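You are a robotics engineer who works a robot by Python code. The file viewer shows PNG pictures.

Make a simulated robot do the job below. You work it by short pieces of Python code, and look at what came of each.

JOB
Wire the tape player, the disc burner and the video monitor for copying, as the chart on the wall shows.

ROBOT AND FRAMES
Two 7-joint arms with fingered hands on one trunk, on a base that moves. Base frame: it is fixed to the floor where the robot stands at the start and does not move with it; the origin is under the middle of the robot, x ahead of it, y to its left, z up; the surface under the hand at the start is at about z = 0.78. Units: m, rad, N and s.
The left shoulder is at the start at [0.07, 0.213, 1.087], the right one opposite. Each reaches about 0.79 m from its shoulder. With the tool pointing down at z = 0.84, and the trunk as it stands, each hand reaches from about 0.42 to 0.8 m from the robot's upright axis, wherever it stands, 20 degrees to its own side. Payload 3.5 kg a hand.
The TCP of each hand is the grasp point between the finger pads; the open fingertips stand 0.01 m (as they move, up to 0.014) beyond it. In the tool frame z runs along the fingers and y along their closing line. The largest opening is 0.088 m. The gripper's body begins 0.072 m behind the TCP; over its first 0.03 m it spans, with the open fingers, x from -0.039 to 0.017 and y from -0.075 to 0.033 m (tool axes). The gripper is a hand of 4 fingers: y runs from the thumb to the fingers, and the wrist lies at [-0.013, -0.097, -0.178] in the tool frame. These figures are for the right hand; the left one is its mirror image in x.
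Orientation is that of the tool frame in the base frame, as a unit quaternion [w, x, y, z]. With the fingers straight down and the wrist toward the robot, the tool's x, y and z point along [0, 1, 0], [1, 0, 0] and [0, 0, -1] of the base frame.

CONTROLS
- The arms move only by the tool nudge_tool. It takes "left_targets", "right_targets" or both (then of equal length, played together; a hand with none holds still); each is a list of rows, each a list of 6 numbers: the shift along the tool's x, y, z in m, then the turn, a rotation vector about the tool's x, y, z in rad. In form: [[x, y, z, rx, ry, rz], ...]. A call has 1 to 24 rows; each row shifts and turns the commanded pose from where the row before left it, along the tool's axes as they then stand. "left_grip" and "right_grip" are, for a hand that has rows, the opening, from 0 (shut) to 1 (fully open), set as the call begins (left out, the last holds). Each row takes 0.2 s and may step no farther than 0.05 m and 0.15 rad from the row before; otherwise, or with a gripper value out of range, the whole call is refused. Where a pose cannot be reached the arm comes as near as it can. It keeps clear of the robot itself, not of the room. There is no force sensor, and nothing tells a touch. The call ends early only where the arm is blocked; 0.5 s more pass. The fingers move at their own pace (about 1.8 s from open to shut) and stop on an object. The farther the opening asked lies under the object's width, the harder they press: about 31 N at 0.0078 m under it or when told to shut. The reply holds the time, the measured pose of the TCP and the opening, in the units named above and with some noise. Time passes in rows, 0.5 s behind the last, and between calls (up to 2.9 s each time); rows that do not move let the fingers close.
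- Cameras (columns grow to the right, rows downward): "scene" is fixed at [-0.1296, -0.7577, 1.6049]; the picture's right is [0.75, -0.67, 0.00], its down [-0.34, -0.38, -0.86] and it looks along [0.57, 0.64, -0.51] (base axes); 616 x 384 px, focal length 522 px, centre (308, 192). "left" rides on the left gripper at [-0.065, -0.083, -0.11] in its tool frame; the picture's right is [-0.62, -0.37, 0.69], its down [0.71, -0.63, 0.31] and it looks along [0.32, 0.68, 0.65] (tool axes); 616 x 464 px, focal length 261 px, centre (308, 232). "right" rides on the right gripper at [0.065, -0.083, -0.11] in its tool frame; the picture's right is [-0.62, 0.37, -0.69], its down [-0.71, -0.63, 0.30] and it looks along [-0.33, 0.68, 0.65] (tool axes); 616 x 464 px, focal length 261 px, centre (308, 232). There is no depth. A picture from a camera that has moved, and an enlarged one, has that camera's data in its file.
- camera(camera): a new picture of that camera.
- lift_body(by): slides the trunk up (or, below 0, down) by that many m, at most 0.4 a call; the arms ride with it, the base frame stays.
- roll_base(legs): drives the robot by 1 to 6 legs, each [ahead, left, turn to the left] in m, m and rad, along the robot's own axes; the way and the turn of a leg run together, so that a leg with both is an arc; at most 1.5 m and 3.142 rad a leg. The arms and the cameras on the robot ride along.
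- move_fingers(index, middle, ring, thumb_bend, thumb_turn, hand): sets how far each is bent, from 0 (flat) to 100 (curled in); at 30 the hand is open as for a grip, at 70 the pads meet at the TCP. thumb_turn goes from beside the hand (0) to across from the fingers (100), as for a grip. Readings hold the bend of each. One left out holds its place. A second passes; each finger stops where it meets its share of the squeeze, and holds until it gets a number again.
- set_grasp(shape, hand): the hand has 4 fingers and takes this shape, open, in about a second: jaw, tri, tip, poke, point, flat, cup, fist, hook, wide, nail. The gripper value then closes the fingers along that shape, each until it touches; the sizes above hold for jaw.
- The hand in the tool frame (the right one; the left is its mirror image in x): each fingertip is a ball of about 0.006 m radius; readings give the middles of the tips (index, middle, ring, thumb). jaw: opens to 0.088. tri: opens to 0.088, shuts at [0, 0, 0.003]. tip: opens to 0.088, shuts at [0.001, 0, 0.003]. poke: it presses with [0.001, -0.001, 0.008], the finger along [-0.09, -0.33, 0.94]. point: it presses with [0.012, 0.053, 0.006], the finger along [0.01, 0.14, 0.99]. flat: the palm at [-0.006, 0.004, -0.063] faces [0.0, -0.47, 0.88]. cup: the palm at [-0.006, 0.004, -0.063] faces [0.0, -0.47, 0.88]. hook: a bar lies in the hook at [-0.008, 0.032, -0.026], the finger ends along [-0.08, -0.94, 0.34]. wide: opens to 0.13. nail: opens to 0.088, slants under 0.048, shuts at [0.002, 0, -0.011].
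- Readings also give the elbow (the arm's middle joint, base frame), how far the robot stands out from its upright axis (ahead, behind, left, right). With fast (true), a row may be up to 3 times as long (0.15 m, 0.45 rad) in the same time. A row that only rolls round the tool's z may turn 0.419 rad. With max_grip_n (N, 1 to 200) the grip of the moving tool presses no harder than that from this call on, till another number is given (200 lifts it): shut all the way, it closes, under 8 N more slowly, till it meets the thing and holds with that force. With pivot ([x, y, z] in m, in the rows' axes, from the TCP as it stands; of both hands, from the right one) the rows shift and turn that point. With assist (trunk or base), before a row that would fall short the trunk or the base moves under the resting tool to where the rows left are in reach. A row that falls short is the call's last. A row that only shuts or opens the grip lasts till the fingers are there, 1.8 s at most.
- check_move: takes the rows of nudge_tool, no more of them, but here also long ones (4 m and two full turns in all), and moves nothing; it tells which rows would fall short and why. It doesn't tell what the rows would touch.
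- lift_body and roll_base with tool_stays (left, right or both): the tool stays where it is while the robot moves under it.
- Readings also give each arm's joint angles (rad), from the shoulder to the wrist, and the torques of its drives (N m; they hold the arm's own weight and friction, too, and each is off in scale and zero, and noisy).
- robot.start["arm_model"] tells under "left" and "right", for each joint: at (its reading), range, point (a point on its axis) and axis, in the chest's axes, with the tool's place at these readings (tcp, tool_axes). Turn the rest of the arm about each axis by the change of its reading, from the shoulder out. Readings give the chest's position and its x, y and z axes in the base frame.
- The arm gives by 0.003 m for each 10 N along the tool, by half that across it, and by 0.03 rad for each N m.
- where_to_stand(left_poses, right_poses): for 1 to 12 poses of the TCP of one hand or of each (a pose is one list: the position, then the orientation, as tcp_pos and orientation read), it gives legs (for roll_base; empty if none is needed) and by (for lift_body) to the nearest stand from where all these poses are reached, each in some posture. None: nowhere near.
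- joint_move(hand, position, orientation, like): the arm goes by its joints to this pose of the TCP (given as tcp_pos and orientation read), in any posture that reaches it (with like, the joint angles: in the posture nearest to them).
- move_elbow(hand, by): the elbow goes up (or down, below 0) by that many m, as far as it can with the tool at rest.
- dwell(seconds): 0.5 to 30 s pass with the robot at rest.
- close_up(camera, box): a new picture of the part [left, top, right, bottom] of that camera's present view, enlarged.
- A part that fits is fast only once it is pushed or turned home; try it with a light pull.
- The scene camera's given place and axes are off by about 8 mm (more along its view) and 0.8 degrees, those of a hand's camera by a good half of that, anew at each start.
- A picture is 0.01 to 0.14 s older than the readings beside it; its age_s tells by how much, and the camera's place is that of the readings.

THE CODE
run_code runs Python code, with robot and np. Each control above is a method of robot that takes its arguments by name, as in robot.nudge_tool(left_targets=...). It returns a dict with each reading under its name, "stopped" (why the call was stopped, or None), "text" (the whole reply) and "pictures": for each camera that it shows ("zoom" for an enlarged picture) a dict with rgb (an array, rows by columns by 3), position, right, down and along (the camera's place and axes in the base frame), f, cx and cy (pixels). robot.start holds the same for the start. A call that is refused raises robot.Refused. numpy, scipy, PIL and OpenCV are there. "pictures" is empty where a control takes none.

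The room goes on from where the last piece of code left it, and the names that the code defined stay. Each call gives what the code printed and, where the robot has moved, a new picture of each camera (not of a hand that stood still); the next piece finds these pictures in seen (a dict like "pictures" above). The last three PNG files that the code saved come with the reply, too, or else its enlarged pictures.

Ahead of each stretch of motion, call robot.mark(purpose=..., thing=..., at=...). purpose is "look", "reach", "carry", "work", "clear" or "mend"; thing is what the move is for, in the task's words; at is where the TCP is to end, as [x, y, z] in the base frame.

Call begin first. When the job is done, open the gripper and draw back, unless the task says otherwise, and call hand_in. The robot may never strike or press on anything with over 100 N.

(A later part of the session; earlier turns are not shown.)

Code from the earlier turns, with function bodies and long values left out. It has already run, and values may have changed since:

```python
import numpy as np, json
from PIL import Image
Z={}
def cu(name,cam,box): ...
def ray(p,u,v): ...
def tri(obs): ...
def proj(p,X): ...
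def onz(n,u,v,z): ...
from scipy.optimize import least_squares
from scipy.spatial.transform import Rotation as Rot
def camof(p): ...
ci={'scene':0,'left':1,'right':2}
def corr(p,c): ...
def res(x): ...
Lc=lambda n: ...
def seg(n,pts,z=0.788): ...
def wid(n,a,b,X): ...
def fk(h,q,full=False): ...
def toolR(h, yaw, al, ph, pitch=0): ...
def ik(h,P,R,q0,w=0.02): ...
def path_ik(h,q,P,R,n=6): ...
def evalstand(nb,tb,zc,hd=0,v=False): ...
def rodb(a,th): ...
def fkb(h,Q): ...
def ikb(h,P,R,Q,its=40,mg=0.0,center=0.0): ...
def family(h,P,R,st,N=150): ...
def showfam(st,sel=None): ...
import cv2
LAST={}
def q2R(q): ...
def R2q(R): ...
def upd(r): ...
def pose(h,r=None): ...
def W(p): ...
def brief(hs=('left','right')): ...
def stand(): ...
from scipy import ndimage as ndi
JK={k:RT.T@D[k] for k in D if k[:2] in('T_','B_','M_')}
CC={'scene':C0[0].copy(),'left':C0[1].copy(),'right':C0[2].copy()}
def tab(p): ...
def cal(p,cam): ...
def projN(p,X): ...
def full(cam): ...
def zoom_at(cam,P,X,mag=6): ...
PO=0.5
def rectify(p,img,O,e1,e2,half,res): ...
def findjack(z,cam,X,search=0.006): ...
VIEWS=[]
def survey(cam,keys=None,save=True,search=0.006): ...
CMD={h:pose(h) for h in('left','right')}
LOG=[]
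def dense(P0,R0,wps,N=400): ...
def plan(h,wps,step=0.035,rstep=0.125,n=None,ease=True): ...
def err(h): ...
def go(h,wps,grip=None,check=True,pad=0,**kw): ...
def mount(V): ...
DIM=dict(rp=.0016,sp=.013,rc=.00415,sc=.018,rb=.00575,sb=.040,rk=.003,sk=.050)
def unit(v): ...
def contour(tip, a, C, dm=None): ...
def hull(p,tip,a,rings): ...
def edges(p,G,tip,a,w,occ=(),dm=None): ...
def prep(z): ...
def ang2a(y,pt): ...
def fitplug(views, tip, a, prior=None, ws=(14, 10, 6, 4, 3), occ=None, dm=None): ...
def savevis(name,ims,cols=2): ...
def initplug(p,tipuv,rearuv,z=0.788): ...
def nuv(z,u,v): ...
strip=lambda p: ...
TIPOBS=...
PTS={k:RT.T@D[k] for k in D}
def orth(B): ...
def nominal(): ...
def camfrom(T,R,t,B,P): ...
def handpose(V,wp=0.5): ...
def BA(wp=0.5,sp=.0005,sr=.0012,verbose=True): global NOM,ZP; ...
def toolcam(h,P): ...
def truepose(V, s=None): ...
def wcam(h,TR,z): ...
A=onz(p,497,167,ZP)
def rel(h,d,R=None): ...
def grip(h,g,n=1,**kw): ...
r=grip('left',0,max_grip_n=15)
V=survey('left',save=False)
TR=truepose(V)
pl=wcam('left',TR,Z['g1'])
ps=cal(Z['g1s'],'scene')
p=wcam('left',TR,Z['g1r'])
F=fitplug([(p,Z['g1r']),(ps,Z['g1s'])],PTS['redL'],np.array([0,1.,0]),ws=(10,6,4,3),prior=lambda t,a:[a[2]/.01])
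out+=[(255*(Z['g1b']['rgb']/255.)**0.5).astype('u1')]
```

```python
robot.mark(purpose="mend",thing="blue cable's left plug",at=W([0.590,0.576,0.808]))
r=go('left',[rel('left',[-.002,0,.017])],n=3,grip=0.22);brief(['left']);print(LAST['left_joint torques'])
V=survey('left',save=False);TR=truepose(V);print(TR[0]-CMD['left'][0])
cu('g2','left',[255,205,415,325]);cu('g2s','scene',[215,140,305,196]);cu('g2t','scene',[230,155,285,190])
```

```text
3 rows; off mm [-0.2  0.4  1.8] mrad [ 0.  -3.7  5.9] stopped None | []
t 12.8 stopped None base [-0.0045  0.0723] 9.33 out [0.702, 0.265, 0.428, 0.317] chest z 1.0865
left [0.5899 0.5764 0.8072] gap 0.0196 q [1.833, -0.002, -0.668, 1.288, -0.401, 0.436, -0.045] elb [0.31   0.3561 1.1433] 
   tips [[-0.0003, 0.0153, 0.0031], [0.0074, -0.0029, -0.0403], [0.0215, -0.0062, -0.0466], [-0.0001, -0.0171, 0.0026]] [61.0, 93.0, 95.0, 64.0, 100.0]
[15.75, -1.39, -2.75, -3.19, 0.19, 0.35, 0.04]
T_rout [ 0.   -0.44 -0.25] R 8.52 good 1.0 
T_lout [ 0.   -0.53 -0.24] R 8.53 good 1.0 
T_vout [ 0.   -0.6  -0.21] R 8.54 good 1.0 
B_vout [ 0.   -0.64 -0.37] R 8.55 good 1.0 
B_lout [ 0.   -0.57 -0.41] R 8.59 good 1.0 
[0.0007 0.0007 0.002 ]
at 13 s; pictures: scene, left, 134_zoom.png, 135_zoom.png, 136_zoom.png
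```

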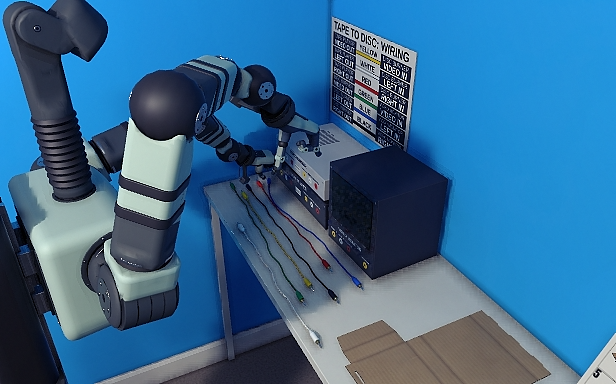

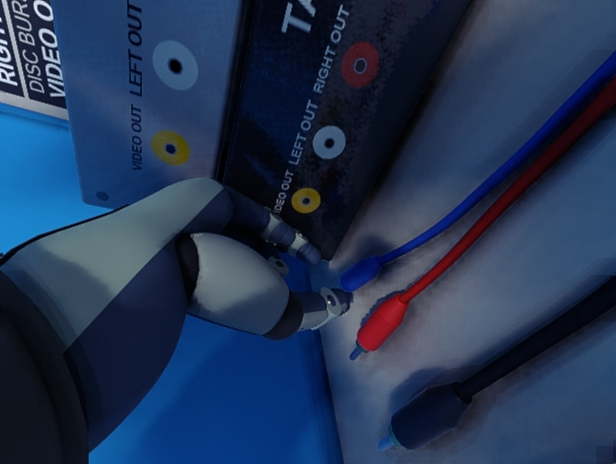

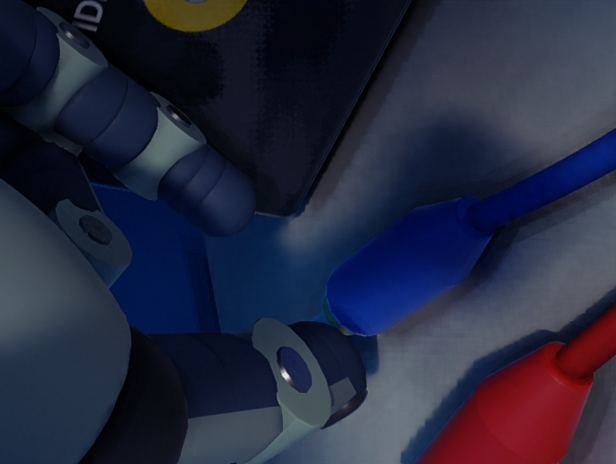

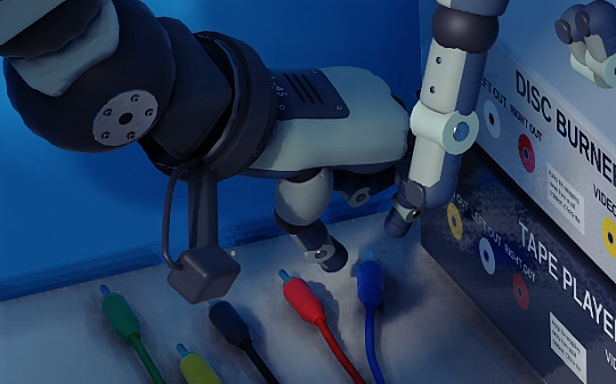

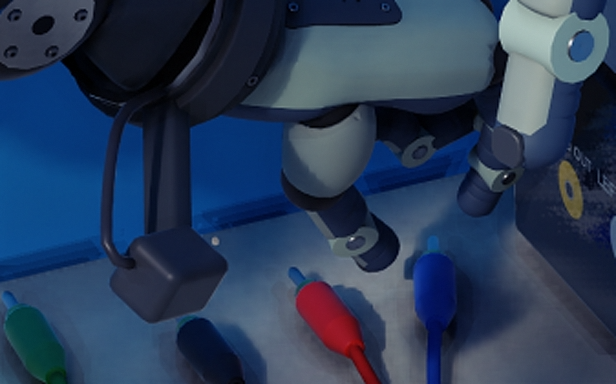

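```python
s=BA(verbose=0);print(ZP);TR=truepose(V)
pl=wcam('left',TR,Z['g2']);ps=cal(Z['g2t'],'scene')
loc=lambda X:TR[1].T@(X-TR[0])
for nm,a,b in(('thIP',(294,368),(352,243)),('iDIP',(177,116),(507,177)),('mPIP',(96,230),(419,151)),('itip',(218,199),(478,196))):
    X,e=tri([(pl,*a),(ps,*b)]);print(nm,X,loc(X),e)
print('cam in scene',projN(ps,pl['position']))
for f in LAST['left_fingertips']:print(projN(ps,TR[0]+TR[1]@f),projN(pl,TR[0]+TR[1]@f))
A,e=tri([(pl,478,216),(ps,436,327)]);B=onz(ps,433,236,ZP);print(A,e,B)
F=fitplug([(pl,Z['g2']),(ps,Z['g2t'])],B,unit(B-A),ws=(10,6,4,3),prior=lambda t,a:[a[2]/.01]);print(F['tip'],F['a'],F['inl']);savevis('fit',F['vis']);Fb=F
```

```text
0.7842121397968559
thIP [0.5648 0.5667 0.8112] [-0.0054 -0.0237 -0.0131] [0.2, 0.2]
iDIP [0.6148 0.5715 0.8181] [-0.0034  0.0263 -0.0055] [0.2, 0.2]
mPIP [0.5893 0.5738 0.8314] [ 0.0057  0.0052 -0.023 ] [0.3, 0.3]
itip [0.6098 0.5819 0.808 ] [0.0036 0.0189 0.006 ] [0.0, 0.0]
cam in scene [211.6549 274.5435]
[472.1096 204.8928] [229.5113 193.6618]
[383.2452 123.6525] [-11.8599 260.2253]
[346.8961  81.6882] [-120.6823  354.3637]
[372.0037 253.196 ] [321.8531 367.5816]
[0.5848 0.5559 0.7846] [0.1, 0.1] [0.6045 0.6056 0.7842]
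[0.6032 0.6027 0.7848] [0.3621 0.9321 0.008 ] 0.8942307692307693
at 13 s; pictures: fit.png
```

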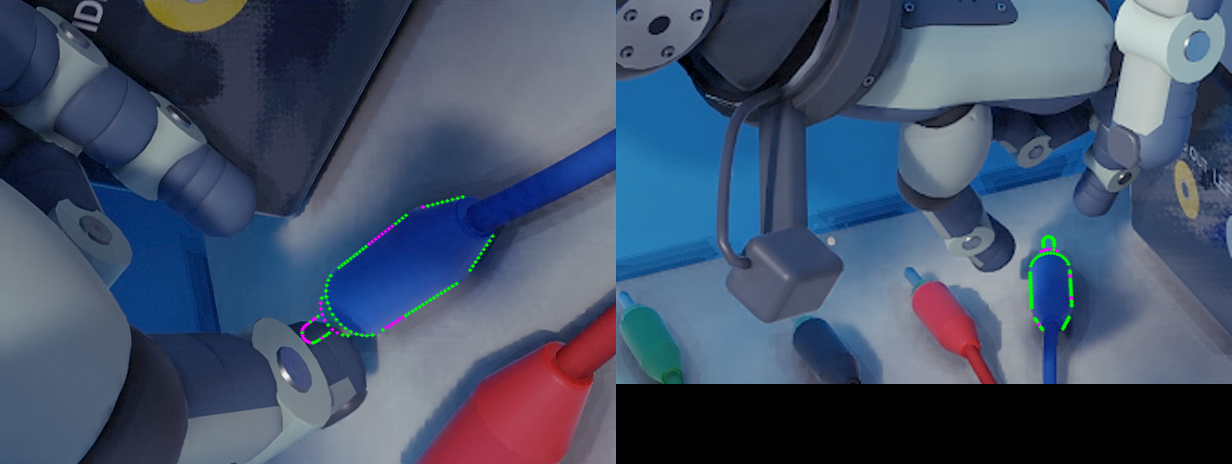

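```python
def crop(z,u,v,half=60,k=4,g=0.6,marks=()):
    I=(255*(z['rgb']/255.)**g).astype('u1');M=np.array([[k,0,-(u-half)*k+(k-1)/2],[0,k,-(v-half)*k+(k-1)/2]],'f4')
    J=cv2.warpAffine(I,M,(2*half*k,2*half*k),flags=cv2.INTER_CUBIC)
    for (a,b,r) in marks:
        c=(int((a-(u-half))*k*8),int((b-(v-half))*k*8));cv2.circle(J,c,int(r*k*8),(0,255,0),1,cv2.LINE_AA,3);cv2.circle(J,c,16,(255,0,255),-1,cv2.LINE_AA,3)
    return J
def fitball(z,u,v,r,a0,a1):
    G=prep(z);an=np.radians(np.linspace(a0,a1,50))
    for w in(5,3):
        rr=r+np.arange(-w-1,w+1.01,.25);S=np.stack([ndi.map_coordinates(G[...,c],[v-PO+np.sin(an)[:,None]*rr,u-PO+np.cos(an)[:,None]*rr],order=1) for c in range(3)],-1)
        g=np.linalg.norm(S[:,8:]-S[:,:-8],axis=2);re=rr[4:-4][g.argmax(1)];px=u+np.cos(an)*re;py=v+np.sin(an)*re
        u,v,r=least_squares(lambda a:np.hypot(px-a[0],py-a[1])-a[2],[u,v,r],loss='cauchy',f_scale=.7).x
    return u,v,r
Pr=full('right');Ps=full('scene');pr=toolcam('right',Pr);TRr=pose('right')
print([projN(pr,np.array(f)) for f in LAST['right_fingertips']],[projN(cal(Ps,'scene'),TRr[0]+TRr[1]@f) for f in LAST['right_fingertips']])
cu('rt','right',[195,315,298,392]);cu('ri','right',[270,180,373,257]);cu('sr','scene',[255,115,345,171])
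ims=[crop(Z['g2'],218,199,marks=[(218,199,37)]),crop(Z['g2'],324,365,marks=[(324,365,44)]),crop(Z['g2t'],478,196,30,8,marks=[(478,196,19.5)]),crop(Z['g2t'],378,252,30,8,marks=[(378,252,20)])]
Image.fromarray(np.hstack(ims)).save('tips.png')
Image.fromarray(np.hstack([(255*(Z[k]['rgb']/255.)**.6).astype('u1') for k in('rt','ri')])).save('rtips.png')
Image.fromarray((255*(Z['sr']['rgb']/255.)**.6).astype('u1')).save('srt.png')
```

```text
[array([324.5239, 225.0647]), array([360.3554, 275.9182]), array([388.2315, 293.9125]), array([257.477 , 355.8851])] [array([319.3807, 154.3292]), array([300.78  , 144.3878]), array([303.5976, 143.143 ]), array([279.1979, 167.3321])]
at 13 s; pictures: tips.png, rtips.png, srt.png
```

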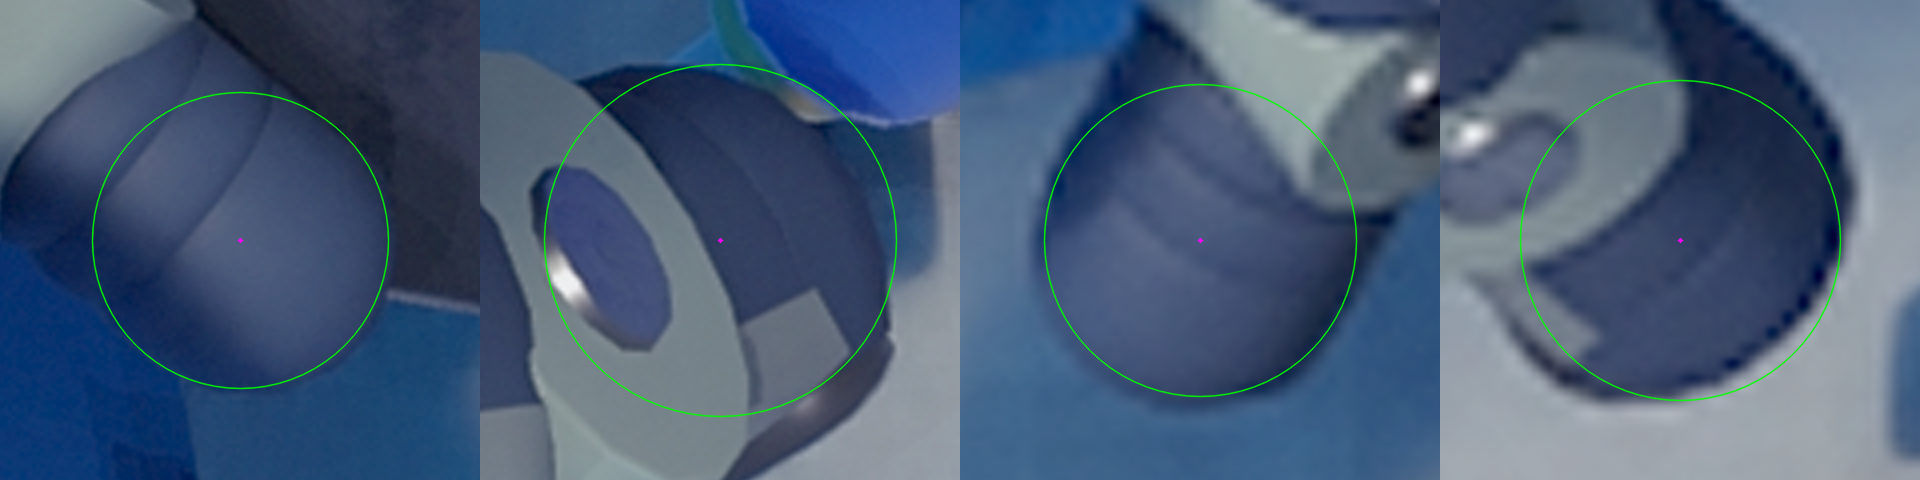

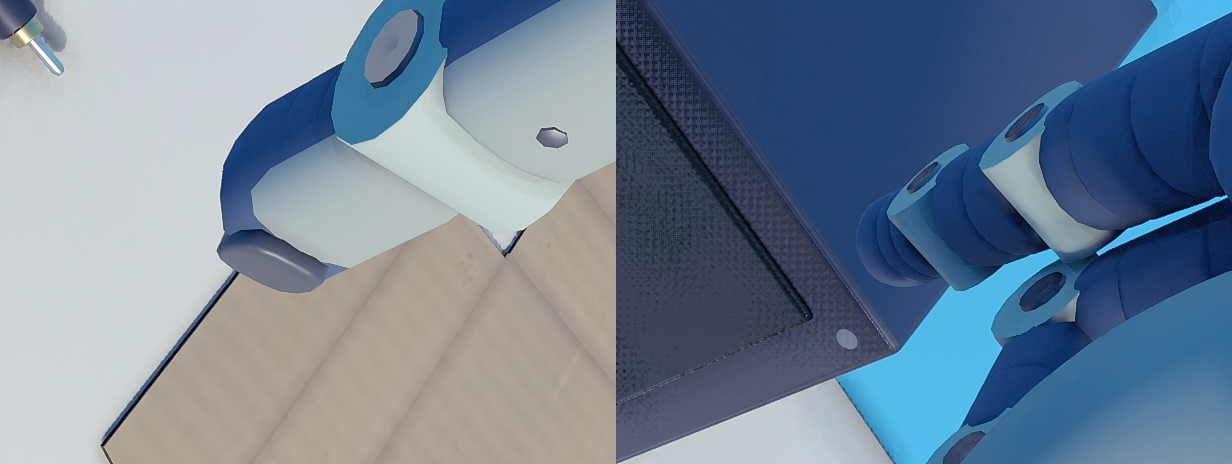

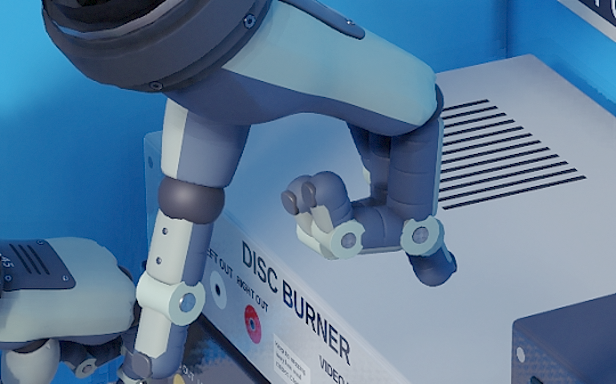

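```python
X,e=tri([(pl,320,368),(ps,377,251)]);print('thumb',loc(X),e,LAST['left_fingertips'][3])
ft=lambda h,i:np.array(LAST[h+'_fingertips'][i])
TIPOBS+=[('left',ft('left',0),nuv(Z['g2'],218,199)),('left',ft('left',3),nuv(Z['g2'],320,368)),('right',ft('right',3),nuv(Z['rt'],283,205)),('right',ft('right',0),nuv(Z['ri'],280,244))]
iL=len(VIEWS)-1
survey('right',save=False,search=0.008);iR=len(VIEWS)-1
cu('sr2','scene',[250,140,305,175])
SCT=[(iL,ft('left',0),nuv(Z['g2t'],478,197)),(iL,ft('left',3),nuv(Z['g2t'],377,251)),(iR,ft('right',0),nuv(Z['sr'],432,267))]
```

```text
thumb [ 0.0023 -0.0148  0.0062] [0.1, 0.1] [-0.0001, -0.0171, 0.0026]
B_vin [ 0.   -1.98  3.42] R 8.43 good 0.98 
B_lin [ 0.   -1.73  3.42] R 8.46 good 0.98 
B_rin [ 0.   -1.46  3.38] R 8.45 good 0.95 
T_vin [ 0.   -1.95  4.07] R 8.46 good 1.0 
T_lin [ 0.   -1.69  4.03] R 8.44 good 1.0 
T_rin [ 0.   -1.38  3.91] R 8.51 good 0.96 
T_rout [ 0.   -2.83  4.22] R 8.42 good 1.0 
T_lout [ 0.   -3.18  4.34] R 8.43 good 0.97 
M_vin [ 0.   -0.64  3.81] R 8.52 good 0.41 BAD
M_lin [ 0.   -0.29  3.95] R 8.47 good 0.46 BAD
M_rin [ 0.   -0.24  3.94] R 8.46 good 0.46 BAD
M_vout [0.   0.67 4.04] R 8.52 good 0.5 BAD
at 13 s; pictures: 154_zoom.png, 155_zoom.png, 156_zoom.png
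```

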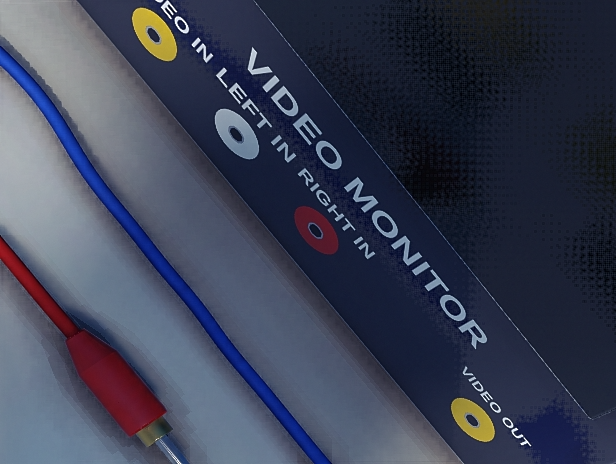

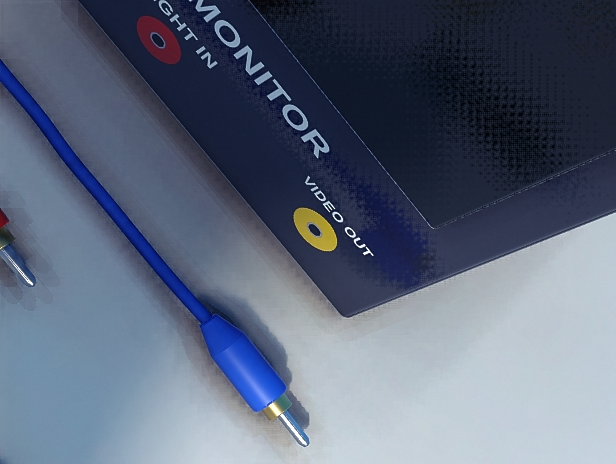

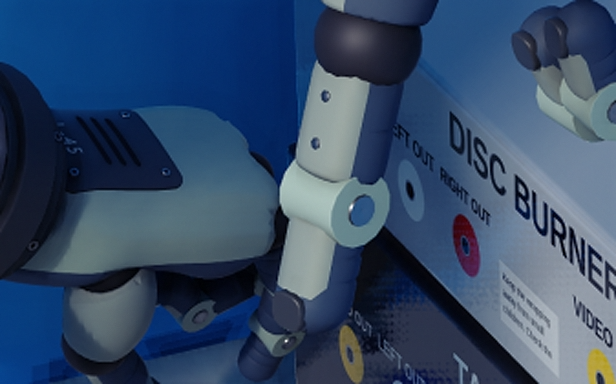

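```python
SCT.append((iR,ft('right',3),nuv(Z['sr2'],307,311)))
for V in VIEWS:V['ep']=0 if V['t']==0 else 1
EP=1;EO={0:np.zeros(3),1:np.zeros(3)};EC={0:np.array([0,0,0.]),1:np.array([0,.07,0])}
def epoch(T,R,ep,o=None):
    o=EO[ep] if o is None else o;c,s=np.cos(o[2]),np.sin(o[2]);Q=np.array([[c,-s,0],[s,c,0],[0,0,1]])
    return EC[ep]+Q@(T-EC[ep])+[o[0],o[1],0],Q@R
def BA(sp=.0005,sr=.0012,st=.0012,verbose=True,maxv=40):
    global NOM,ZP
    NOM=nominal();cnt={}
    for V in VIEWS:
        V.setdefault('ep',EP)
        for k in V['ob']:cnt[k]=cnt.get(k,0)+1
    nm=[k for k in PTS if k in cnt];hv=[i for i,V in enumerate(VIEWS) if V['cam']!='scene' and V['ob']];eps=[e for e in EO if e!=1]
    HP={i:handpose(VIEWS[i]) for i in hv};S0=tab(Z['S0'])
    ix={k:i for i,k in enumerate(nm)};pl=[ix[k] for k in nm if k[:-1] in('blue','red','black','yel','green','white')]
    OB=[(np.array([ix[k] for k in V['ob']],int),np.array([o[0] for o in V['ob'].values()]).reshape(-1,2),np.array([(0.35 if o[1] else 1.5) for o in V['ob'].values()])/1400) for V in VIEWS]
    n1=18+3*len(eps);n2=n1+6*len(hv);rob=lambda q:np.sign(q)*2*np.sqrt(np.log1p(q*q/4))
    def f(x):
        C=x[:18].reshape(3,6);O=dict(zip(eps,x[18:n1].reshape(-1,3)));O[1]=np.zeros(3);E=x[n1:n2].reshape(-1,6);X=x[n2:].reshape(-1,3);r=[];TRs={}
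        sc=corr(S0,C[0]);M={h:corr(camfrom(np.zeros(3),np.eye(3),*NOM[h],{}),C[ci[h]]) for h in('left','right')}
        MB={h:(M[h]['position'],np.array([M[h]['right'],M[h]['down'],M[h]['along']]).T) for h in M};dR=Rot.from_rotvec(E[:,3:]).as_matrix()
        for i,V in enumerate(VIEWS):
            if not len(OB[i][0]):continue
            if V['cam']=='scene':p=sc
            else:
                j=hv.index(i);T,R=epoch(*HP[i],V['ep'],O[V['ep']]);TRs[i]=(T+E[j,:3],dR[j]@R);p=camfrom(*TRs[i],*MB[V['cam']],{})
            d=X[OB[i][0]]-p['position'];z=d@p['along']
            r.append(rob(((np.c_[d@p['right']/z,d@p['down']/z]-OB[i][1])/OB[i][2][:,None]).ravel()))
        def lat(p,X1,uv):d=X1-p['position'];return rob((np.array([d@p['right'],d@p['down']])-uv*(d@p['along']))/st)
        for h,X1,uv in TIPOBS:r.append(lat(M[h],X1,uv))
        for i,X1,uv in SCT:r.append(lat(sc,TRs[i][0]+TRs[i][1]@X1,uv))
        r+=[C[0]/np.array([.008,.008,.012,.012,.012,.012]),(C[1:]/np.array([.0045,.0045,.006,.008,.008,.008])).ravel(),(E/np.array([sp]*3+[sr]*3)).ravel(),x[18:n1]/.006]
        r.append((X[pl,2]-X[pl,2].mean())/.0004)
        for pre in'TBM':
            J=X[[ix[k] for k in nm if k.startswith(pre+'_')]];r.append((J[:,2]-J[:,2].mean())/.0001)
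            t=J[:,1]-J[:,1].mean();n=J[:,0]-J[:,0].mean();r.append((n-t*(t@n)/(t@t))/.0001)
        return np.concatenate(r)
    x0=np.r_[np.array([CC[c] for c in('scene','left','right')]).ravel(),np.array([EO[e] for e in eps]).ravel(),np.array([VIEWS[i].get('E',np.zeros(6)) for i in hv]).ravel(),np.array([PTS[k] for k in nm]).ravel()]
    s=least_squares(f,x0,x_scale=.001,max_nfev=20);x=s.x;sd=np.sqrt(np.diag(np.linalg.pinv(s.jac.T@s.jac)))
    for c in ci:CC[c]=x[:18].reshape(3,6)[ci[c]]
    for e,o in zip(eps,x[18:n1].reshape(-1,3)):EO[e]=o
    for i,e in zip(hv,x[n1:n2].reshape(-1,6)):VIEWS[i]['E']=e
    X=x[n2:].reshape(-1,3);SX=sd[n2:].reshape(-1,3)
    for k in nm:
        PTS[k]=X[ix[k]]
        if k in JK:JK[k]=X[ix[k]]
    ZP=X[pl,2].mean()
    if verbose:
        print('cost',round(s.cost,1),len(s.fun),'plug z',ZP,SX[pl,2].min(),'epochs',EO)
        for c in ci:print(c,np.round(CC[c]*1000,1),'+-',np.round(sd[:18].reshape(3,6)[ci[c]]*1000,1))
        print('view err rms',np.round(x[n1:n2].reshape(-1,6).std(0)*1000,2))
        for k in nm:
            if verbose>1 and (k in JK or ix[k] in pl):print(k,PTS[k],np.round(SX[ix[k]]*1000,1))
    return s
s=BA(verbose=2)
for h,X1,uv in TIPOBS:
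    p=toolcam(h,{});d=X1-p['position'];print(h,np.round((np.array([d@p['right'],d@p['down']])-uv*(d@p['along']))*1000,1))
p=cal(Z['S0'],'scene')
for i,X1,uv in SCT:
    T,R=truepose(VIEWS[i]);d=T+R@X1-p['position'];print('scene',np.round((np.array([d@p['right'],d@p['down']])-uv*(d@p['along']))*1000,1))
```

```text
cost 35.4 419 plug z 0.7862875078186232 0.0010215481717018773 epochs {0: array([0.0012, 0.0004, 0.0003]), 1: array([0., 0., 0.])}
scene [  7.1  -8.5  -8.   -7.9 -13.7   0.3] +- [2.3 2.2 3.2 1.6 1.6 2.9]
left [ -0.6   2.9   5.2 -11.9  -3.8   7.1] +- [0.6 0.6 1.  1.6 1.4 1.6]
right [ 4.3  5.3 -5.8 -4.6 -9.3 -4.3] +- [1.1 0.7 1.  2.1 2.3 1.6]
view err rms [0.21 0.34 0.22 0.5  0.3  0.18]
B_vin [0.6259 0.3874 0.8937] [0.7 0.8 0.7]
B_lin [0.6261 0.3515 0.8937] [0.8 0.8 0.7]
B_rin [0.6262 0.3156 0.8937] [0.8 0.8 0.7]
T_vin [0.6258 0.3774 0.8198] [0.8 0.8 0.7]
T_lin [0.626  0.3415 0.8198] [0.9 0.8 0.7]
T_rin [0.6261 0.3055 0.8198] [0.9 0.8 0.7]
T_rout [0.6254 0.4803 0.8198] [0.8 0.8 0.7]
T_lout [0.6253 0.5163 0.8198] [0.8 0.8 0.7]
T_vout [0.6251 0.5522 0.8198] [0.8 0.8 0.7]
B_vout [0.6251 0.5423 0.8937] [0.7 0.8 0.7]
M_vin [0.6226 0.2042 0.808 ] [1.1 0.8 0.9]
M_lin [0.6241 0.1683 0.808 ] [1.1 0.9 0.9]
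M_rin [0.6255 0.1324 0.808 ] [1.2 1.  0.9]
M_vout [0.6285 0.0574 0.808 ] [1.4 1.  0.9]
blueL [0.5895 0.6023 0.7862] [1.1 1.1 1. ]
redL [0.5564 0.6007 0.7864] [1. 1. 1.]
blackL [0.5182 0.5966 0.7863] [0.9 1.  1. ]
yelL [0.4915 0.559  0.7863] [0.8 0.9 1. ]
greenL [0.4775 0.6245 0.7863] [1.1 1.1 1. ]
redR [0.5589 0.0937 0.7863] [1.3 1.  1. ]
blueR [ 0.5921 -0.0038  0.7862] [1.5 1.1 1. ]
blackR [ 0.5207 -0.01    0.7863] [1.3 1.1 1. ]
yelR [0.4874 0.052  0.7863] [1.2 1.  1. ]
greenR [0.4492 0.0184 0.7863] [1.2 1.1 1. ]
whiteR [ 0.4249 -0.107   0.7863] [1.4 1.3 1. ]
whiteL [0.4231 0.3997 0.7863] [0.9 0.9 1. ]
B_lout [0.6253 0.5064 0.8937] [0.7 0.8 0.7]
B_rout [0.6255 0.4706 0.8937] [0.7 0.8 0.7]
left [0.5 1.2]
left [-1.6  0.2]
left [1.4 0.1]
left [-0.5  0.2]
right [ 3.1 -0.5]
right [1.6 0.5]
scene [-0.4  1.2]
scene [ 0.  -0.3]
scene [-0.1  0.6]
scene [ 1.  -1.8]
at 13 s; pictures: none, as the robot has not moved
```

```python
TR=truepose(VIEWS[iL]);pl=wcam('left',TR,Z['g2']);ps=cal(Z['g2t'],'scene')
for nm,a,b in(('thIP',(294,368),(352,243)),('iDIP',(177,116),(507,177)),('itip',(218,199),(478,197)),('ttip',(320,368),(377,251))):
    X,e=tri([(pl,*a),(ps,*b)]);print(nm,loc(X),e)
A,e=tri([(pl,478,216),(ps,436,327)]);B=onz(ps,433,236,ZP)
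Fb=fitplug([(pl,Z['g2']),(ps,Z['g2t'])],B,unit(B-A),ws=(10,6,4,3),prior=lambda t,a:[a[2]/.01]);print(Fb['tip'],Fb['a'],Fb['inl'])
OFF={'left':TR[0]-CMD['left'][0],'right':np.zeros(3)};ROFF={'left':Rot.from_matrix(TR[1]@CMD['left'][1].T).as_rotvec(),'right':np.zeros(3)};print(OFF,ROFF)
def cmdof(h,T,R):return np.array(T)-OFF[h],Rot.from_rotvec(-ROFF[h]).as_matrix()@R
MID=np.array([0.,-0.0003,0.0025])
def grasppose(h,F,s=0.030,al=40,ph=0,up=0.0):
    a=F['a'];R=toolR(h,np.degrees(np.arctan2(a[1],a[0])),al,ph);c=F['tip']-s*a;c[2]=ZP+up
    return c-R@MID,R
T,R=grasppose('left',Fb,up=0.016);print(T)
robot.mark(purpose="mend",thing="blue cable's left plug",at=W(grasppose('left',Fb)[0]))
r=go('left',[cmdof('left',T,R)]);brief(['left']);print(LAST['left_joint torques'])
V=survey('left',save=False)
cu('g3','left',[255,205,415,325]);cu('g3t','scene',[230,155,285,190])
```

```text
thIP [-0.0082 -0.0261 -0.0167] [0.3, 0.3]
iDIP [-0.0061  0.0239 -0.0087] [0.2, 0.2]
itip [0.0006 0.0163 0.0026] [0.1, 0.1]
ttip [-0.0007 -0.0174  0.0025] [0.1, 0.1]
[0.6    0.5989 0.7863] [0.3594 0.9332 0.0055] 0.9230769230769231
{'left': array([0.0003, 0.0005, 0.0018]), 'right': array([0., 0., 0.])} {'left': array([ 0.0005, -0.0032,  0.0052]), 'right': array([0., 0., 0.])}
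[0.5889 0.5693 0.8042]
6 rows; off mm [-0.3  0.4  1.2] mrad [-0.6 -5.7 -1.2] stopped None | []
t 15.0 stopped None base [-0.0045  0.0723] 9.33 out [0.698, 0.265, 0.415, 0.317] chest z 1.0861
left [0.5883 0.5692 0.8036] gap 0.0226 q [1.745, -0.159, -0.885, 1.302, -0.489, 0.459, -0.363] elb [0.3234 0.314  1.1169] 
   tips [[-0.0003, 0.0153, 0.0031], [0.0061, -0.0028, -0.0392], [0.0215, -0.0062, -0.0466], [-0.0003, -0.0167, 0.0022]] [61.0, 93.0, 95.0, 60.0, 100.0]
[16.32, 0.16, -3.8, -2.03, 0.29, 0.42, -0.01]
T_rout [ 0.   -0.35  0.94] R 8.45 good 1.0 
T_lout [ 0.   -0.83  0.92] R 8.45 good 1.0 
T_vout [ 0.    4.69 -6.07] R 8.48 good 0.52 BAD
B_vout [ 0.   -0.39 -3.09] R 7.86 good 0.53 BAD
B_lout [ 0.   -0.69 -0.08] R 8.49 good 1.0 
B_rout [ 0.   -0.22 -0.02] R 8.45 good 1.0
at 15 s; pictures: scene, left, 165_zoom.png, 166_zoom.png, 167_zoom.png
```

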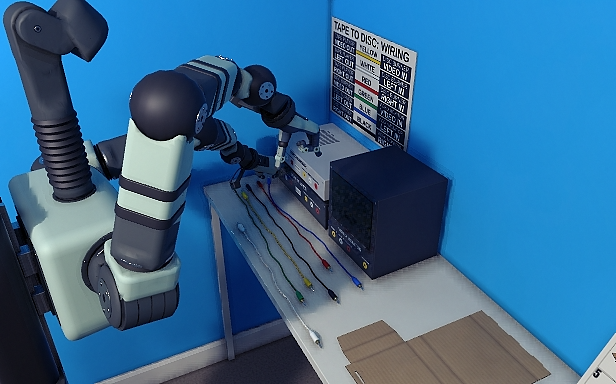

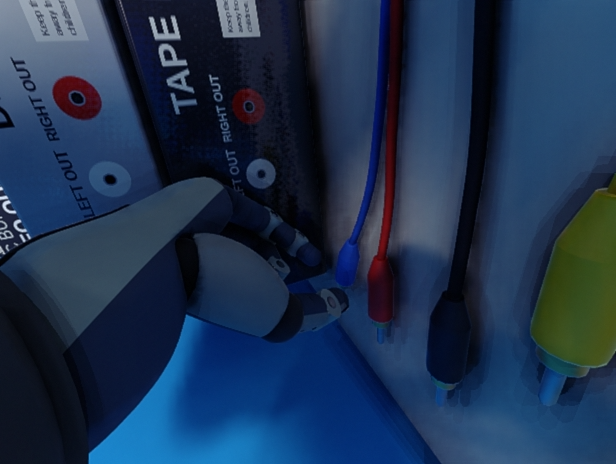

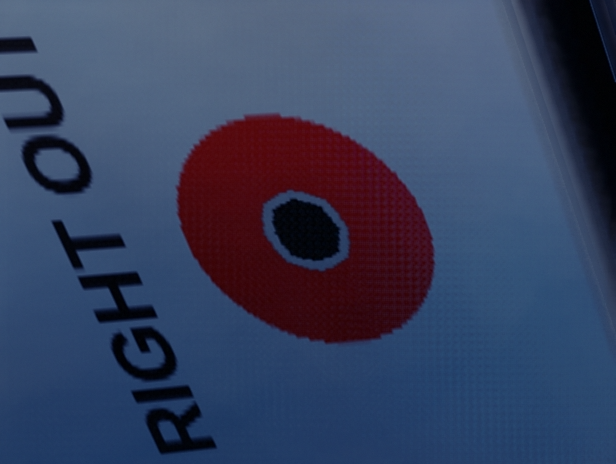

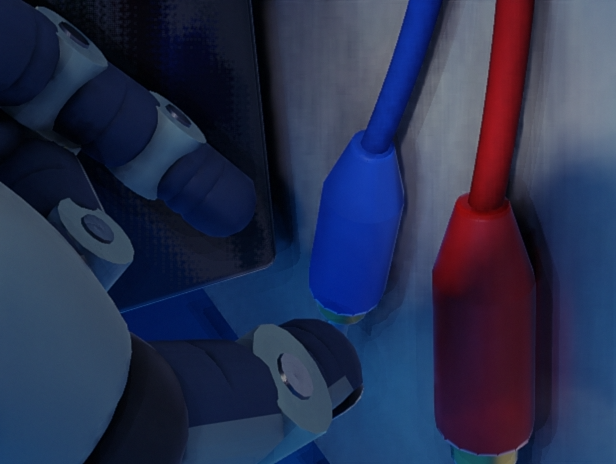

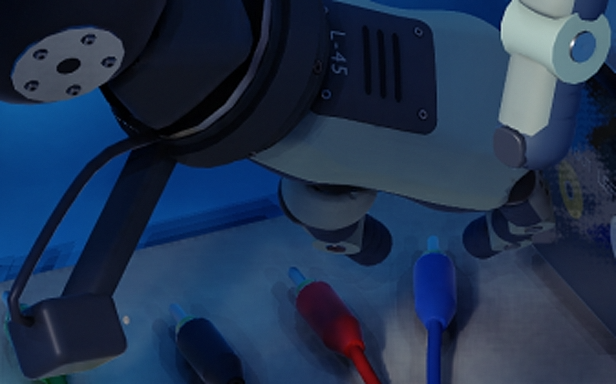

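```python
iL=len(VIEWS)-1
SCT+=[(iL,ft('left',0),nuv(Z['g3t'],483,238)),(iL,ft('left',3),nuv(Z['g3t'],368,245))]
TIPOBS+=[('left',ft('left',0),nuv(Z['g3'],219,199)),('left',ft('left',3),nuv(Z['g3'],318,363))]
s=BA(verbose=1)
TR=truepose(VIEWS[iL]);pl=wcam('left',TR,Z['g3']);ps=cal(Z['g3t'],'scene');print(TR[0],TR[0]-CMD['left'][0])
Xi,e1=tri([(pl,219,199),(ps,483,238)]);Xt,e2=tri([(pl,318,363),(ps,368,245)]);print(Xi,Xt,loc(Xi),loc(Xt),e1,e2)
Fb=fitplug([(pl,Z['g3']),(ps,Z['g3t'])],Fb['tip'],Fb['a'],ws=(12,8,4,3),prior=lambda t,a:[a[2]/.01]);print(Fb['tip'],Fb['a'],Fb['inl']);savevis('fit',Fb['vis'])
c=Fb['tip']-0.030*Fb['a'];print('plug point',c,'pinch mid',(Xi+Xt)/2,TR[0]+TR[1]@MID)
```

```text
cost 40.6 441 plug z 0.7862382158490271 0.000921655848452722 epochs {0: array([0.0011, 0.0004, 0.0001]), 1: array([0., 0., 0.])}
scene [  7.4  -8.7  -9.4  -8.4 -13.6   0.7] +- [2.2 2.2 3.1 1.5 1.5 2.7]
left [ -0.1   2.3   4.3 -12.8  -3.8   7.2] +- [0.5 0.5 0.8 1.4 1.3 1.4]
right [  5.1   5.8  -5.5  -5.2 -10.4  -4.5] +- [0.9 0.7 1.  2.  2.1 1.4]
view err rms [0.45 0.35 0.21 0.46 0.32 0.22]
[0.5875 0.5697 0.8041] [-0.0011  0.0009  0.0017]
[0.6028 0.5653 0.8023] [0.5719 0.5767 0.8017] [-0.      0.0158  0.0023] [-0.0009 -0.0171  0.0024] [0.1, 0.1] [0.6, 0.6]
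[0.5999 0.5982 0.7858] [ 0.3624  0.932  -0.0003] 0.7766990291262136
plug point [0.5891 0.5703 0.7858] pinch mid [0.5874 0.571  0.802 ] [0.5878 0.5713 0.8022]
at 15 s; pictures: fit.png
```

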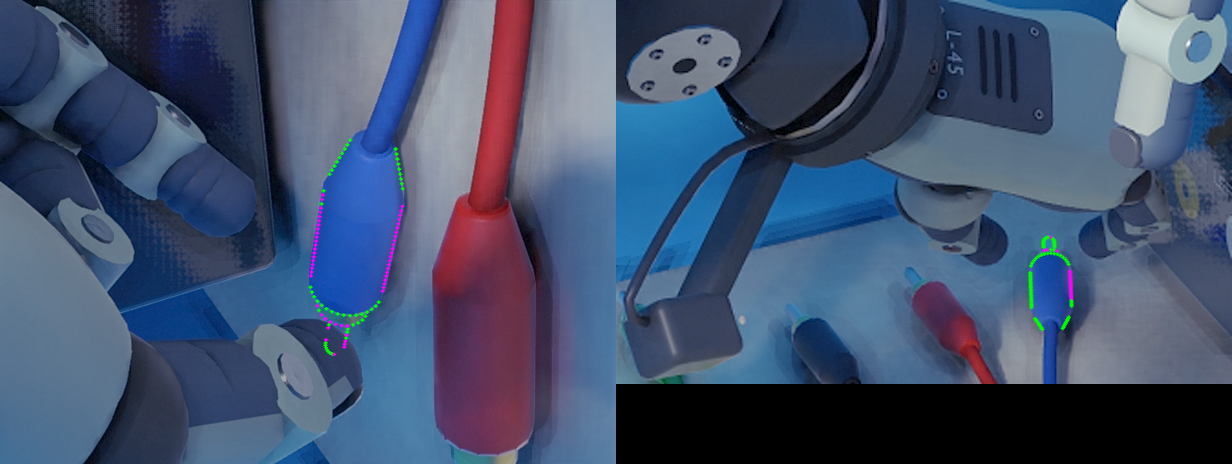

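```python
DIM['rb']=0.006
r=go('left',[rel('left',[.0016,-.0006,-.016])],n=3);brief(['left']);print(LAST['left_joint torques'])
cu('g4a','left',[255,205,415,325])
r=grip('left',0,max_grip_n=7);brief(['left']);print(LAST['left_joint torques'],err('left'))
cu('g4','left',[255,205,415,325]);cu('g4t','scene',[230,155,285,190])
```

```text
3 rows; off mm [0.1 0.5 2.2] mrad [-0.1 -5.3 -2.9] stopped None | []
t 15.9 stopped None base [-0.0045  0.0723] 9.33 out [0.699, 0.265, 0.415, 0.317] chest z 1.0861
left [0.5903 0.5687 0.7886] gap 0.0229 q [1.71, -0.148, -0.866, 1.271, -0.454, 0.464, -0.353] elb [0.3236 0.3184 1.1095] 
   tips [[-0.0003, 0.0153, 0.0031], [0.0061, -0.0028, -0.0392], [0.0215, -0.0062, -0.0466], [-0.0003, -0.0167, 0.0022]] [61.0, 93.0, 95.0, 60.0, 100.0]
[15.11, -0.22, -3.15, -2.27, 0.37, 0.17, 0.11]
t 16.6 stopped None base [-0.0045  0.0723] 9.33 out [0.699, 0.265, 0.412, 0.318] chest z 1.0861
left [0.5905 0.5683 0.7888] gap 0.0149 q [1.71, -0.148, -0.866, 1.271, -0.454, 0.466, -0.351] elb [0.3236 0.3184 1.1095] 
   tips [[-0.0001, 0.014, 0.0028], [0.0061, -0.0028, -0.0392], [0.0215, -0.0062, -0.0466], [-0.0003, -0.0116, 0.0015]] [62.0, 93.0, 95.0, 64.0, 100.0]
[14.85, -0.58, -3.04, -1.14, 0.23, 0.01, 0.08] (array([0.3129, 0.1356, 2.4001]), array([-1.9751, -6.986 , -1.8318]))
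at 17 s; pictures: scene, left, 171_zoom.png, 173_zoom.png, 174_zoom.png
```

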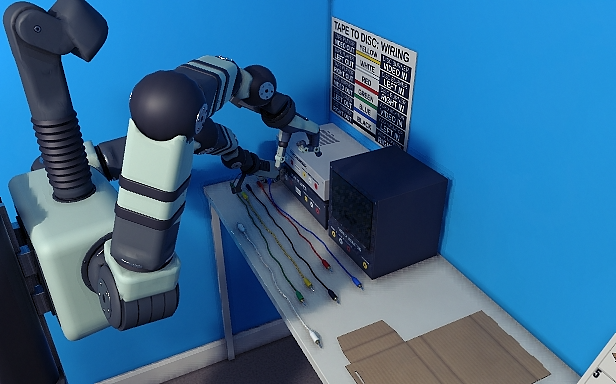

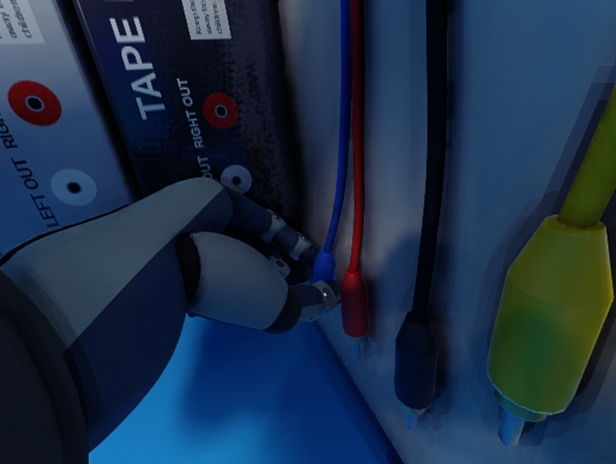

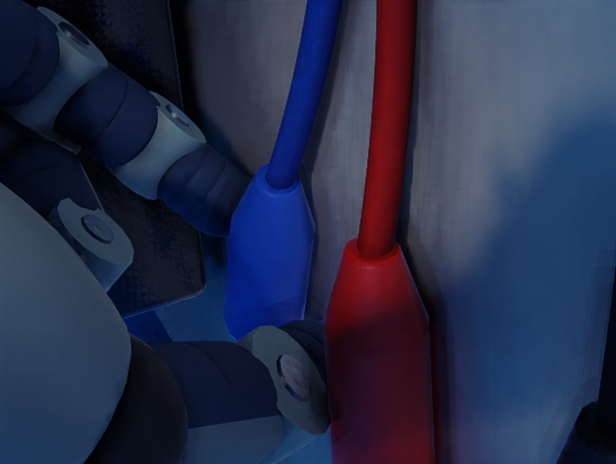

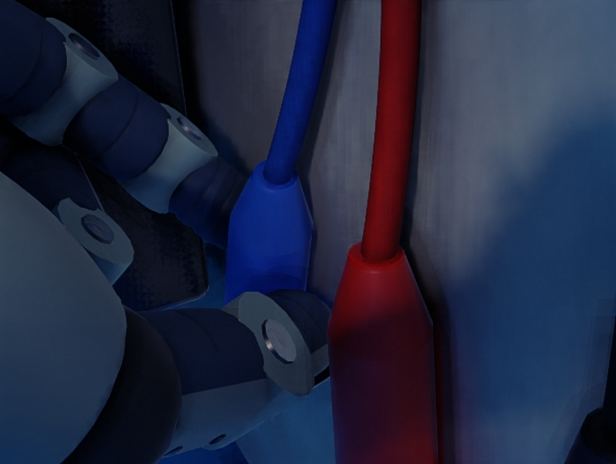

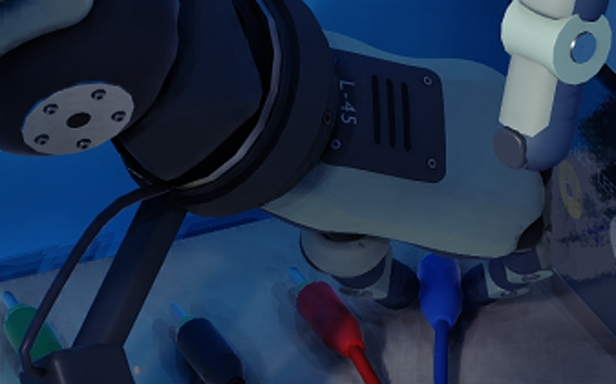

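```python
upd(robot.dwell(seconds=0.5));brief(['left']);print(LAST['left_joint torques'],err('left'))
cu('g4','left',[255,205,415,325]);cu('g4t','scene',[230,155,285,190])
```

```text
t 17.2 stopped None base [-0.0045  0.0723] 9.33 out [0.699, 0.265, 0.41, 0.318] chest z 1.0861
left [0.5892 0.5678 0.79  ] gap 0.0089 q [1.71, -0.148, -0.866, 1.271, -0.454, 0.466, -0.351] elb [0.3233 0.3188 1.1097] 
   tips [[0.0001, 0.0112, 0.0042], [0.0074, -0.0033, -0.0398], [0.0215, -0.0062, -0.0466], [-0.0002, -0.0097, 0.0018]] [64.0, 93.0, 95.0, 66.0, 100.0]
[13.67, 0.46, -3.07, -1.75, 0.23, -0.23, 0.11] (array([-0.9876, -0.42  ,  3.6001]), array([-0.2158, -7.9314, -3.8203]))
at 17 s; pictures: scene, left, 177_zoom.png, 178_zoom.png
```

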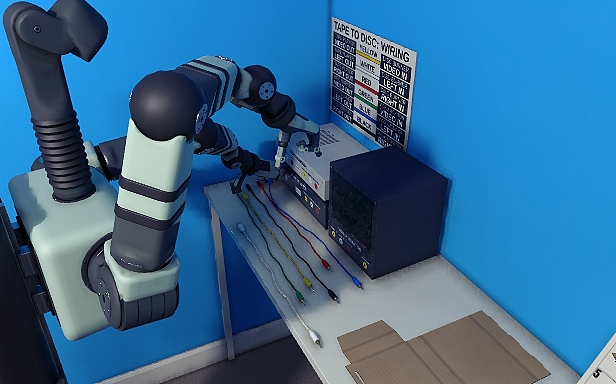

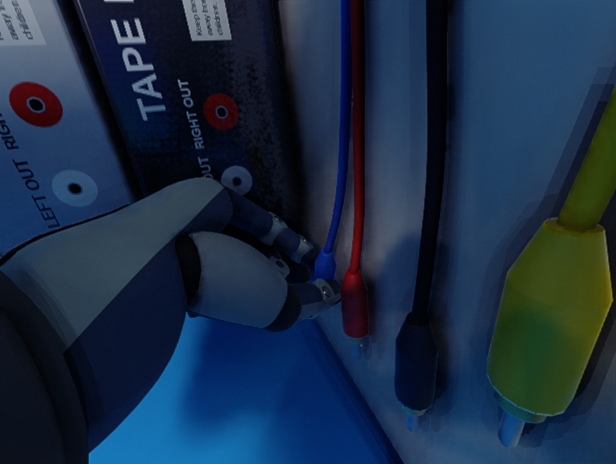

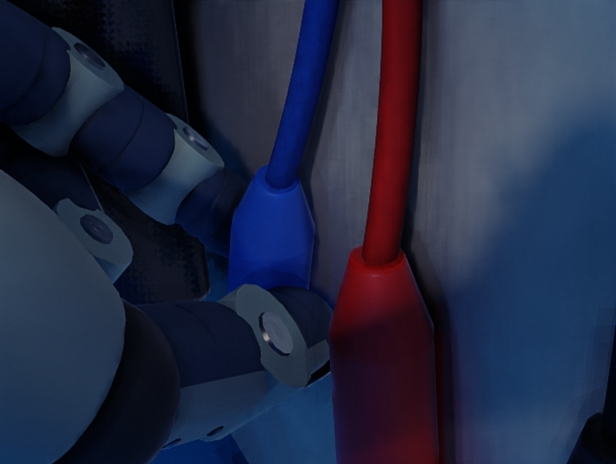

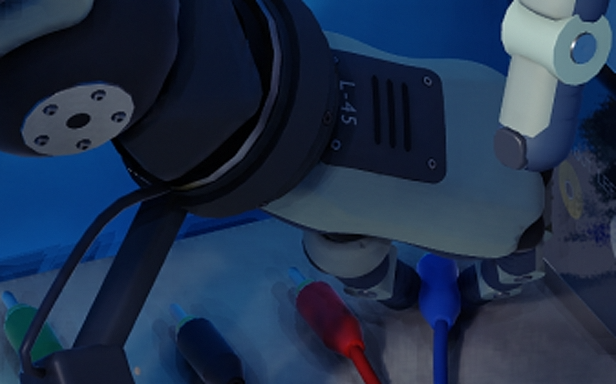

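```python
Tp=np.array([0.442,0.515,0.7886]);Rp=toolR('left',98,40,0)
robot.mark(purpose="carry",thing="blue cable's left plug, out from under the jacks",at=W(Tp))
r=go('left',[rel('left',[-.002,0,.018]),cmdof('left',[0.53,0.548,0.822],toolR('left',84,40,0)),cmdof('left',Tp+[0.004,0,0.02],Rp)],step=0.022);brief(['left'])
V=survey('left',save=False)
cu('c1','left',[255,205,415,325]);cu('c1s','scene',[195,160,285,216]);cu('c1a','scene',[200,160,390,350])
```

```text
10 rows; off mm [-0.8 -1.7  1.1] mrad [-1.4 -7.3  1.1] stopped None | []
t 19.7 stopped None base [-0.0045  0.0723] 9.33 out [0.552, 0.265, 0.377, 0.318] chest z 1.0868
left [0.445  0.5127 0.8079] gap 0.0094 q [2.115, -0.206, -0.227, 1.965, 0.372, 0.48, -0.047] elb [0.299  0.2812 1.213 ] 
   tips [[0.0, 0.0089, 0.0026], [0.0064, -0.0026, -0.0451], [0.0204, -0.0044, -0.0524], [-0.0002, -0.0097, 0.0018]] [65.0, 98.0, 100.0, 66.0, 100.0]
T_rout [ 0.   -0.43  1.24] R 8.61 good 1.0 
T_lout [ 0.   -0.33  1.27] R 8.62 good 1.0 
T_vout [ 0.   -0.22  1.31] R 8.62 good 1.0 
B_vout [ 0.   -0.25  1.49] R 8.6 good 1.0 
B_lout [ 0.   -0.34  1.49] R 8.65 good 1.0 
B_rout [ 0.   -0.45  1.48] R 8.6 good 1.0
at 20 s; pictures: scene, left, 189_zoom.png, 190_zoom.png, 191_zoom.png
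```

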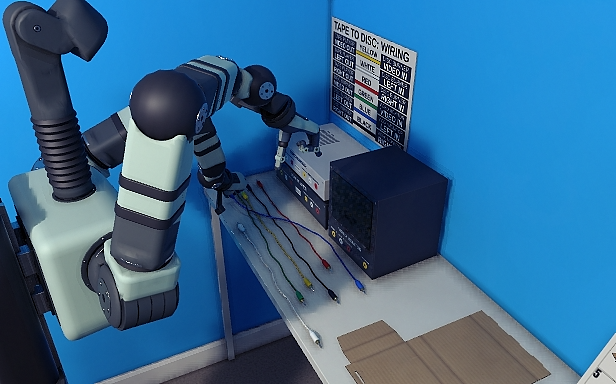

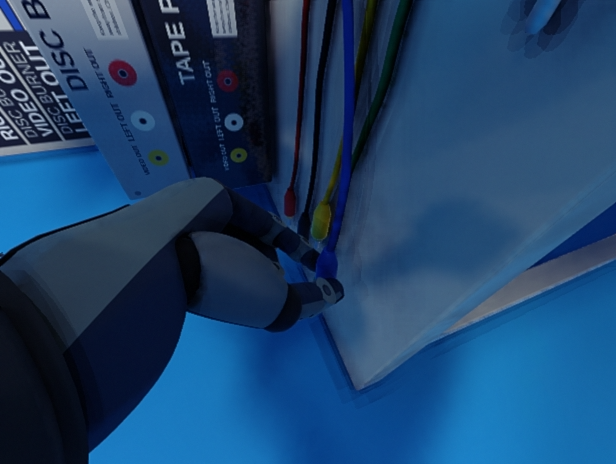

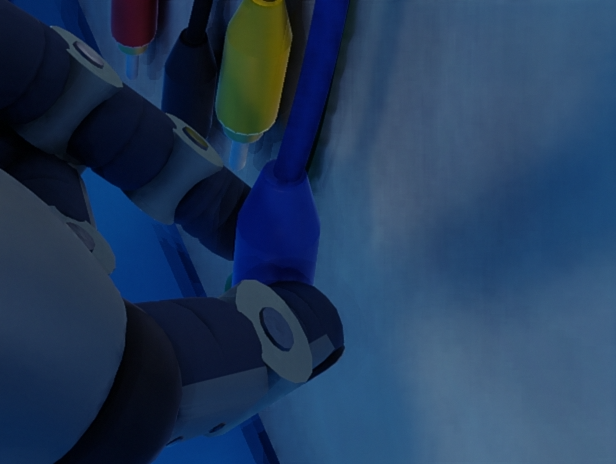

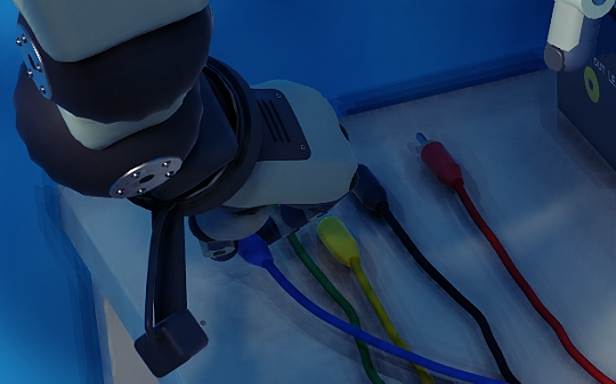

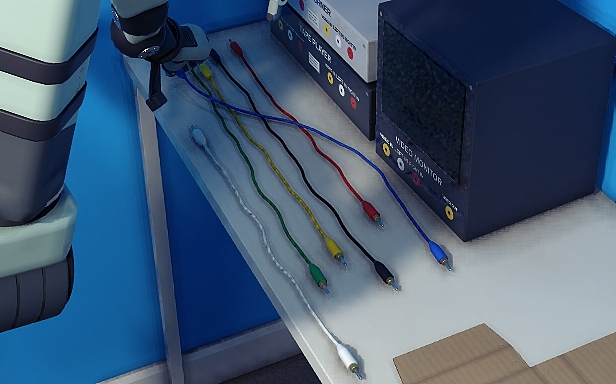

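```python
OFF['left']=np.array([-.0006,0,.0017]);ROFF['left']=np.array([-.0006,-.006,0])
r=go('left',[cmdof('left',Tp+[0,0,0.0005],Rp)],n=3)
robot.mark(purpose="clear",thing="blue cable's left plug",at=W(Tp+[0,0,0.025]))
r=grip('left',0.24);brief(['left'])
Fr=dict(tip=np.array([0.5562,0.599,ZP]),a=unit([.004,1,0]))
T,R=grasppose('left',Fr,up=0.016)
robot.mark(purpose="reach",thing="red cable's left plug",at=W(grasppose('left',Fr)[0]))
r=go('left',[rel('left',[0,0,.018]),cmdof('left',[0.50,0.543,0.825],toolR('left',94,40,0)),cmdof('left',T+[-.008,-.003,.008],R),cmdof('left',T,R)],step=0.028);brief(['left'])
V=survey('left',save=False)
cu('a','left',[255,205,415,325]);cu('b','scene',[215,160,285,204]);cu('c','scene',[200,160,390,350])
```

```text
3 rows; off mm [-1.1 -0.7  2.9] mrad [-2.  -6.  -2.7] stopped None | []
t 22.0 stopped None base [-0.0045  0.0723] 9.33 out [0.552, 0.265, 0.379, 0.318] chest z 1.0884
left [0.4417 0.5142 0.7898] gap 0.02 q [2.066, -0.143, -0.171, 1.939, 0.445, 0.52, -0.059] elb [0.3052 0.2992 1.2012] 
   tips [[0.0002, 0.0168, 0.0025], [0.0064, -0.0026, -0.0451], [0.0209, -0.0049, -0.0527], [0.0, -0.0157, 0.0018]] [60.0, 97.0, 100.0, 61.0, 100.0]
7 rows; off mm [ 1.3 -0.1  2.4] mrad [ 2.6 -3.3  2.6] stopped None | []
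t 23.9 stopped None base [-0.0045  0.0723] 9.33 out [0.671, 0.265, 0.413, 0.318] chest z 1.0884
left [0.5583 0.5673 0.8049] gap 0.0207 q [1.962, -0.01, -0.283, 1.429, 0.173, 0.264, -0.424] elb [0.3059 0.3424 1.176 ] 
   tips [[0.0002, 0.0168, 0.0025], [0.0066, -0.0046, -0.0404], [0.0214, -0.0064, -0.0462], [0.0006, -0.0174, 0.0025]] [60.0, 93.0, 95.0, 60.0, 100.0]
T_rout [ 0.    0.42 -0.03] R 8.61 good 1.0 
T_lout [0.   0.62 0.02] R 8.63 good 1.0 
T_vout [0.   0.82 0.08] R 8.62 good 0.89 
B_vout [0.   0.66 0.53] R 8.6 good 0.72 
B_lout [0.   0.5  0.48] R 8.67 good 1.0 
B_rout [0.   0.28 0.42] R 8.63 good 1.0
at 24 s; pictures: scene, left, 205_zoom.png, 206_zoom.png, 207_zoom.png
```

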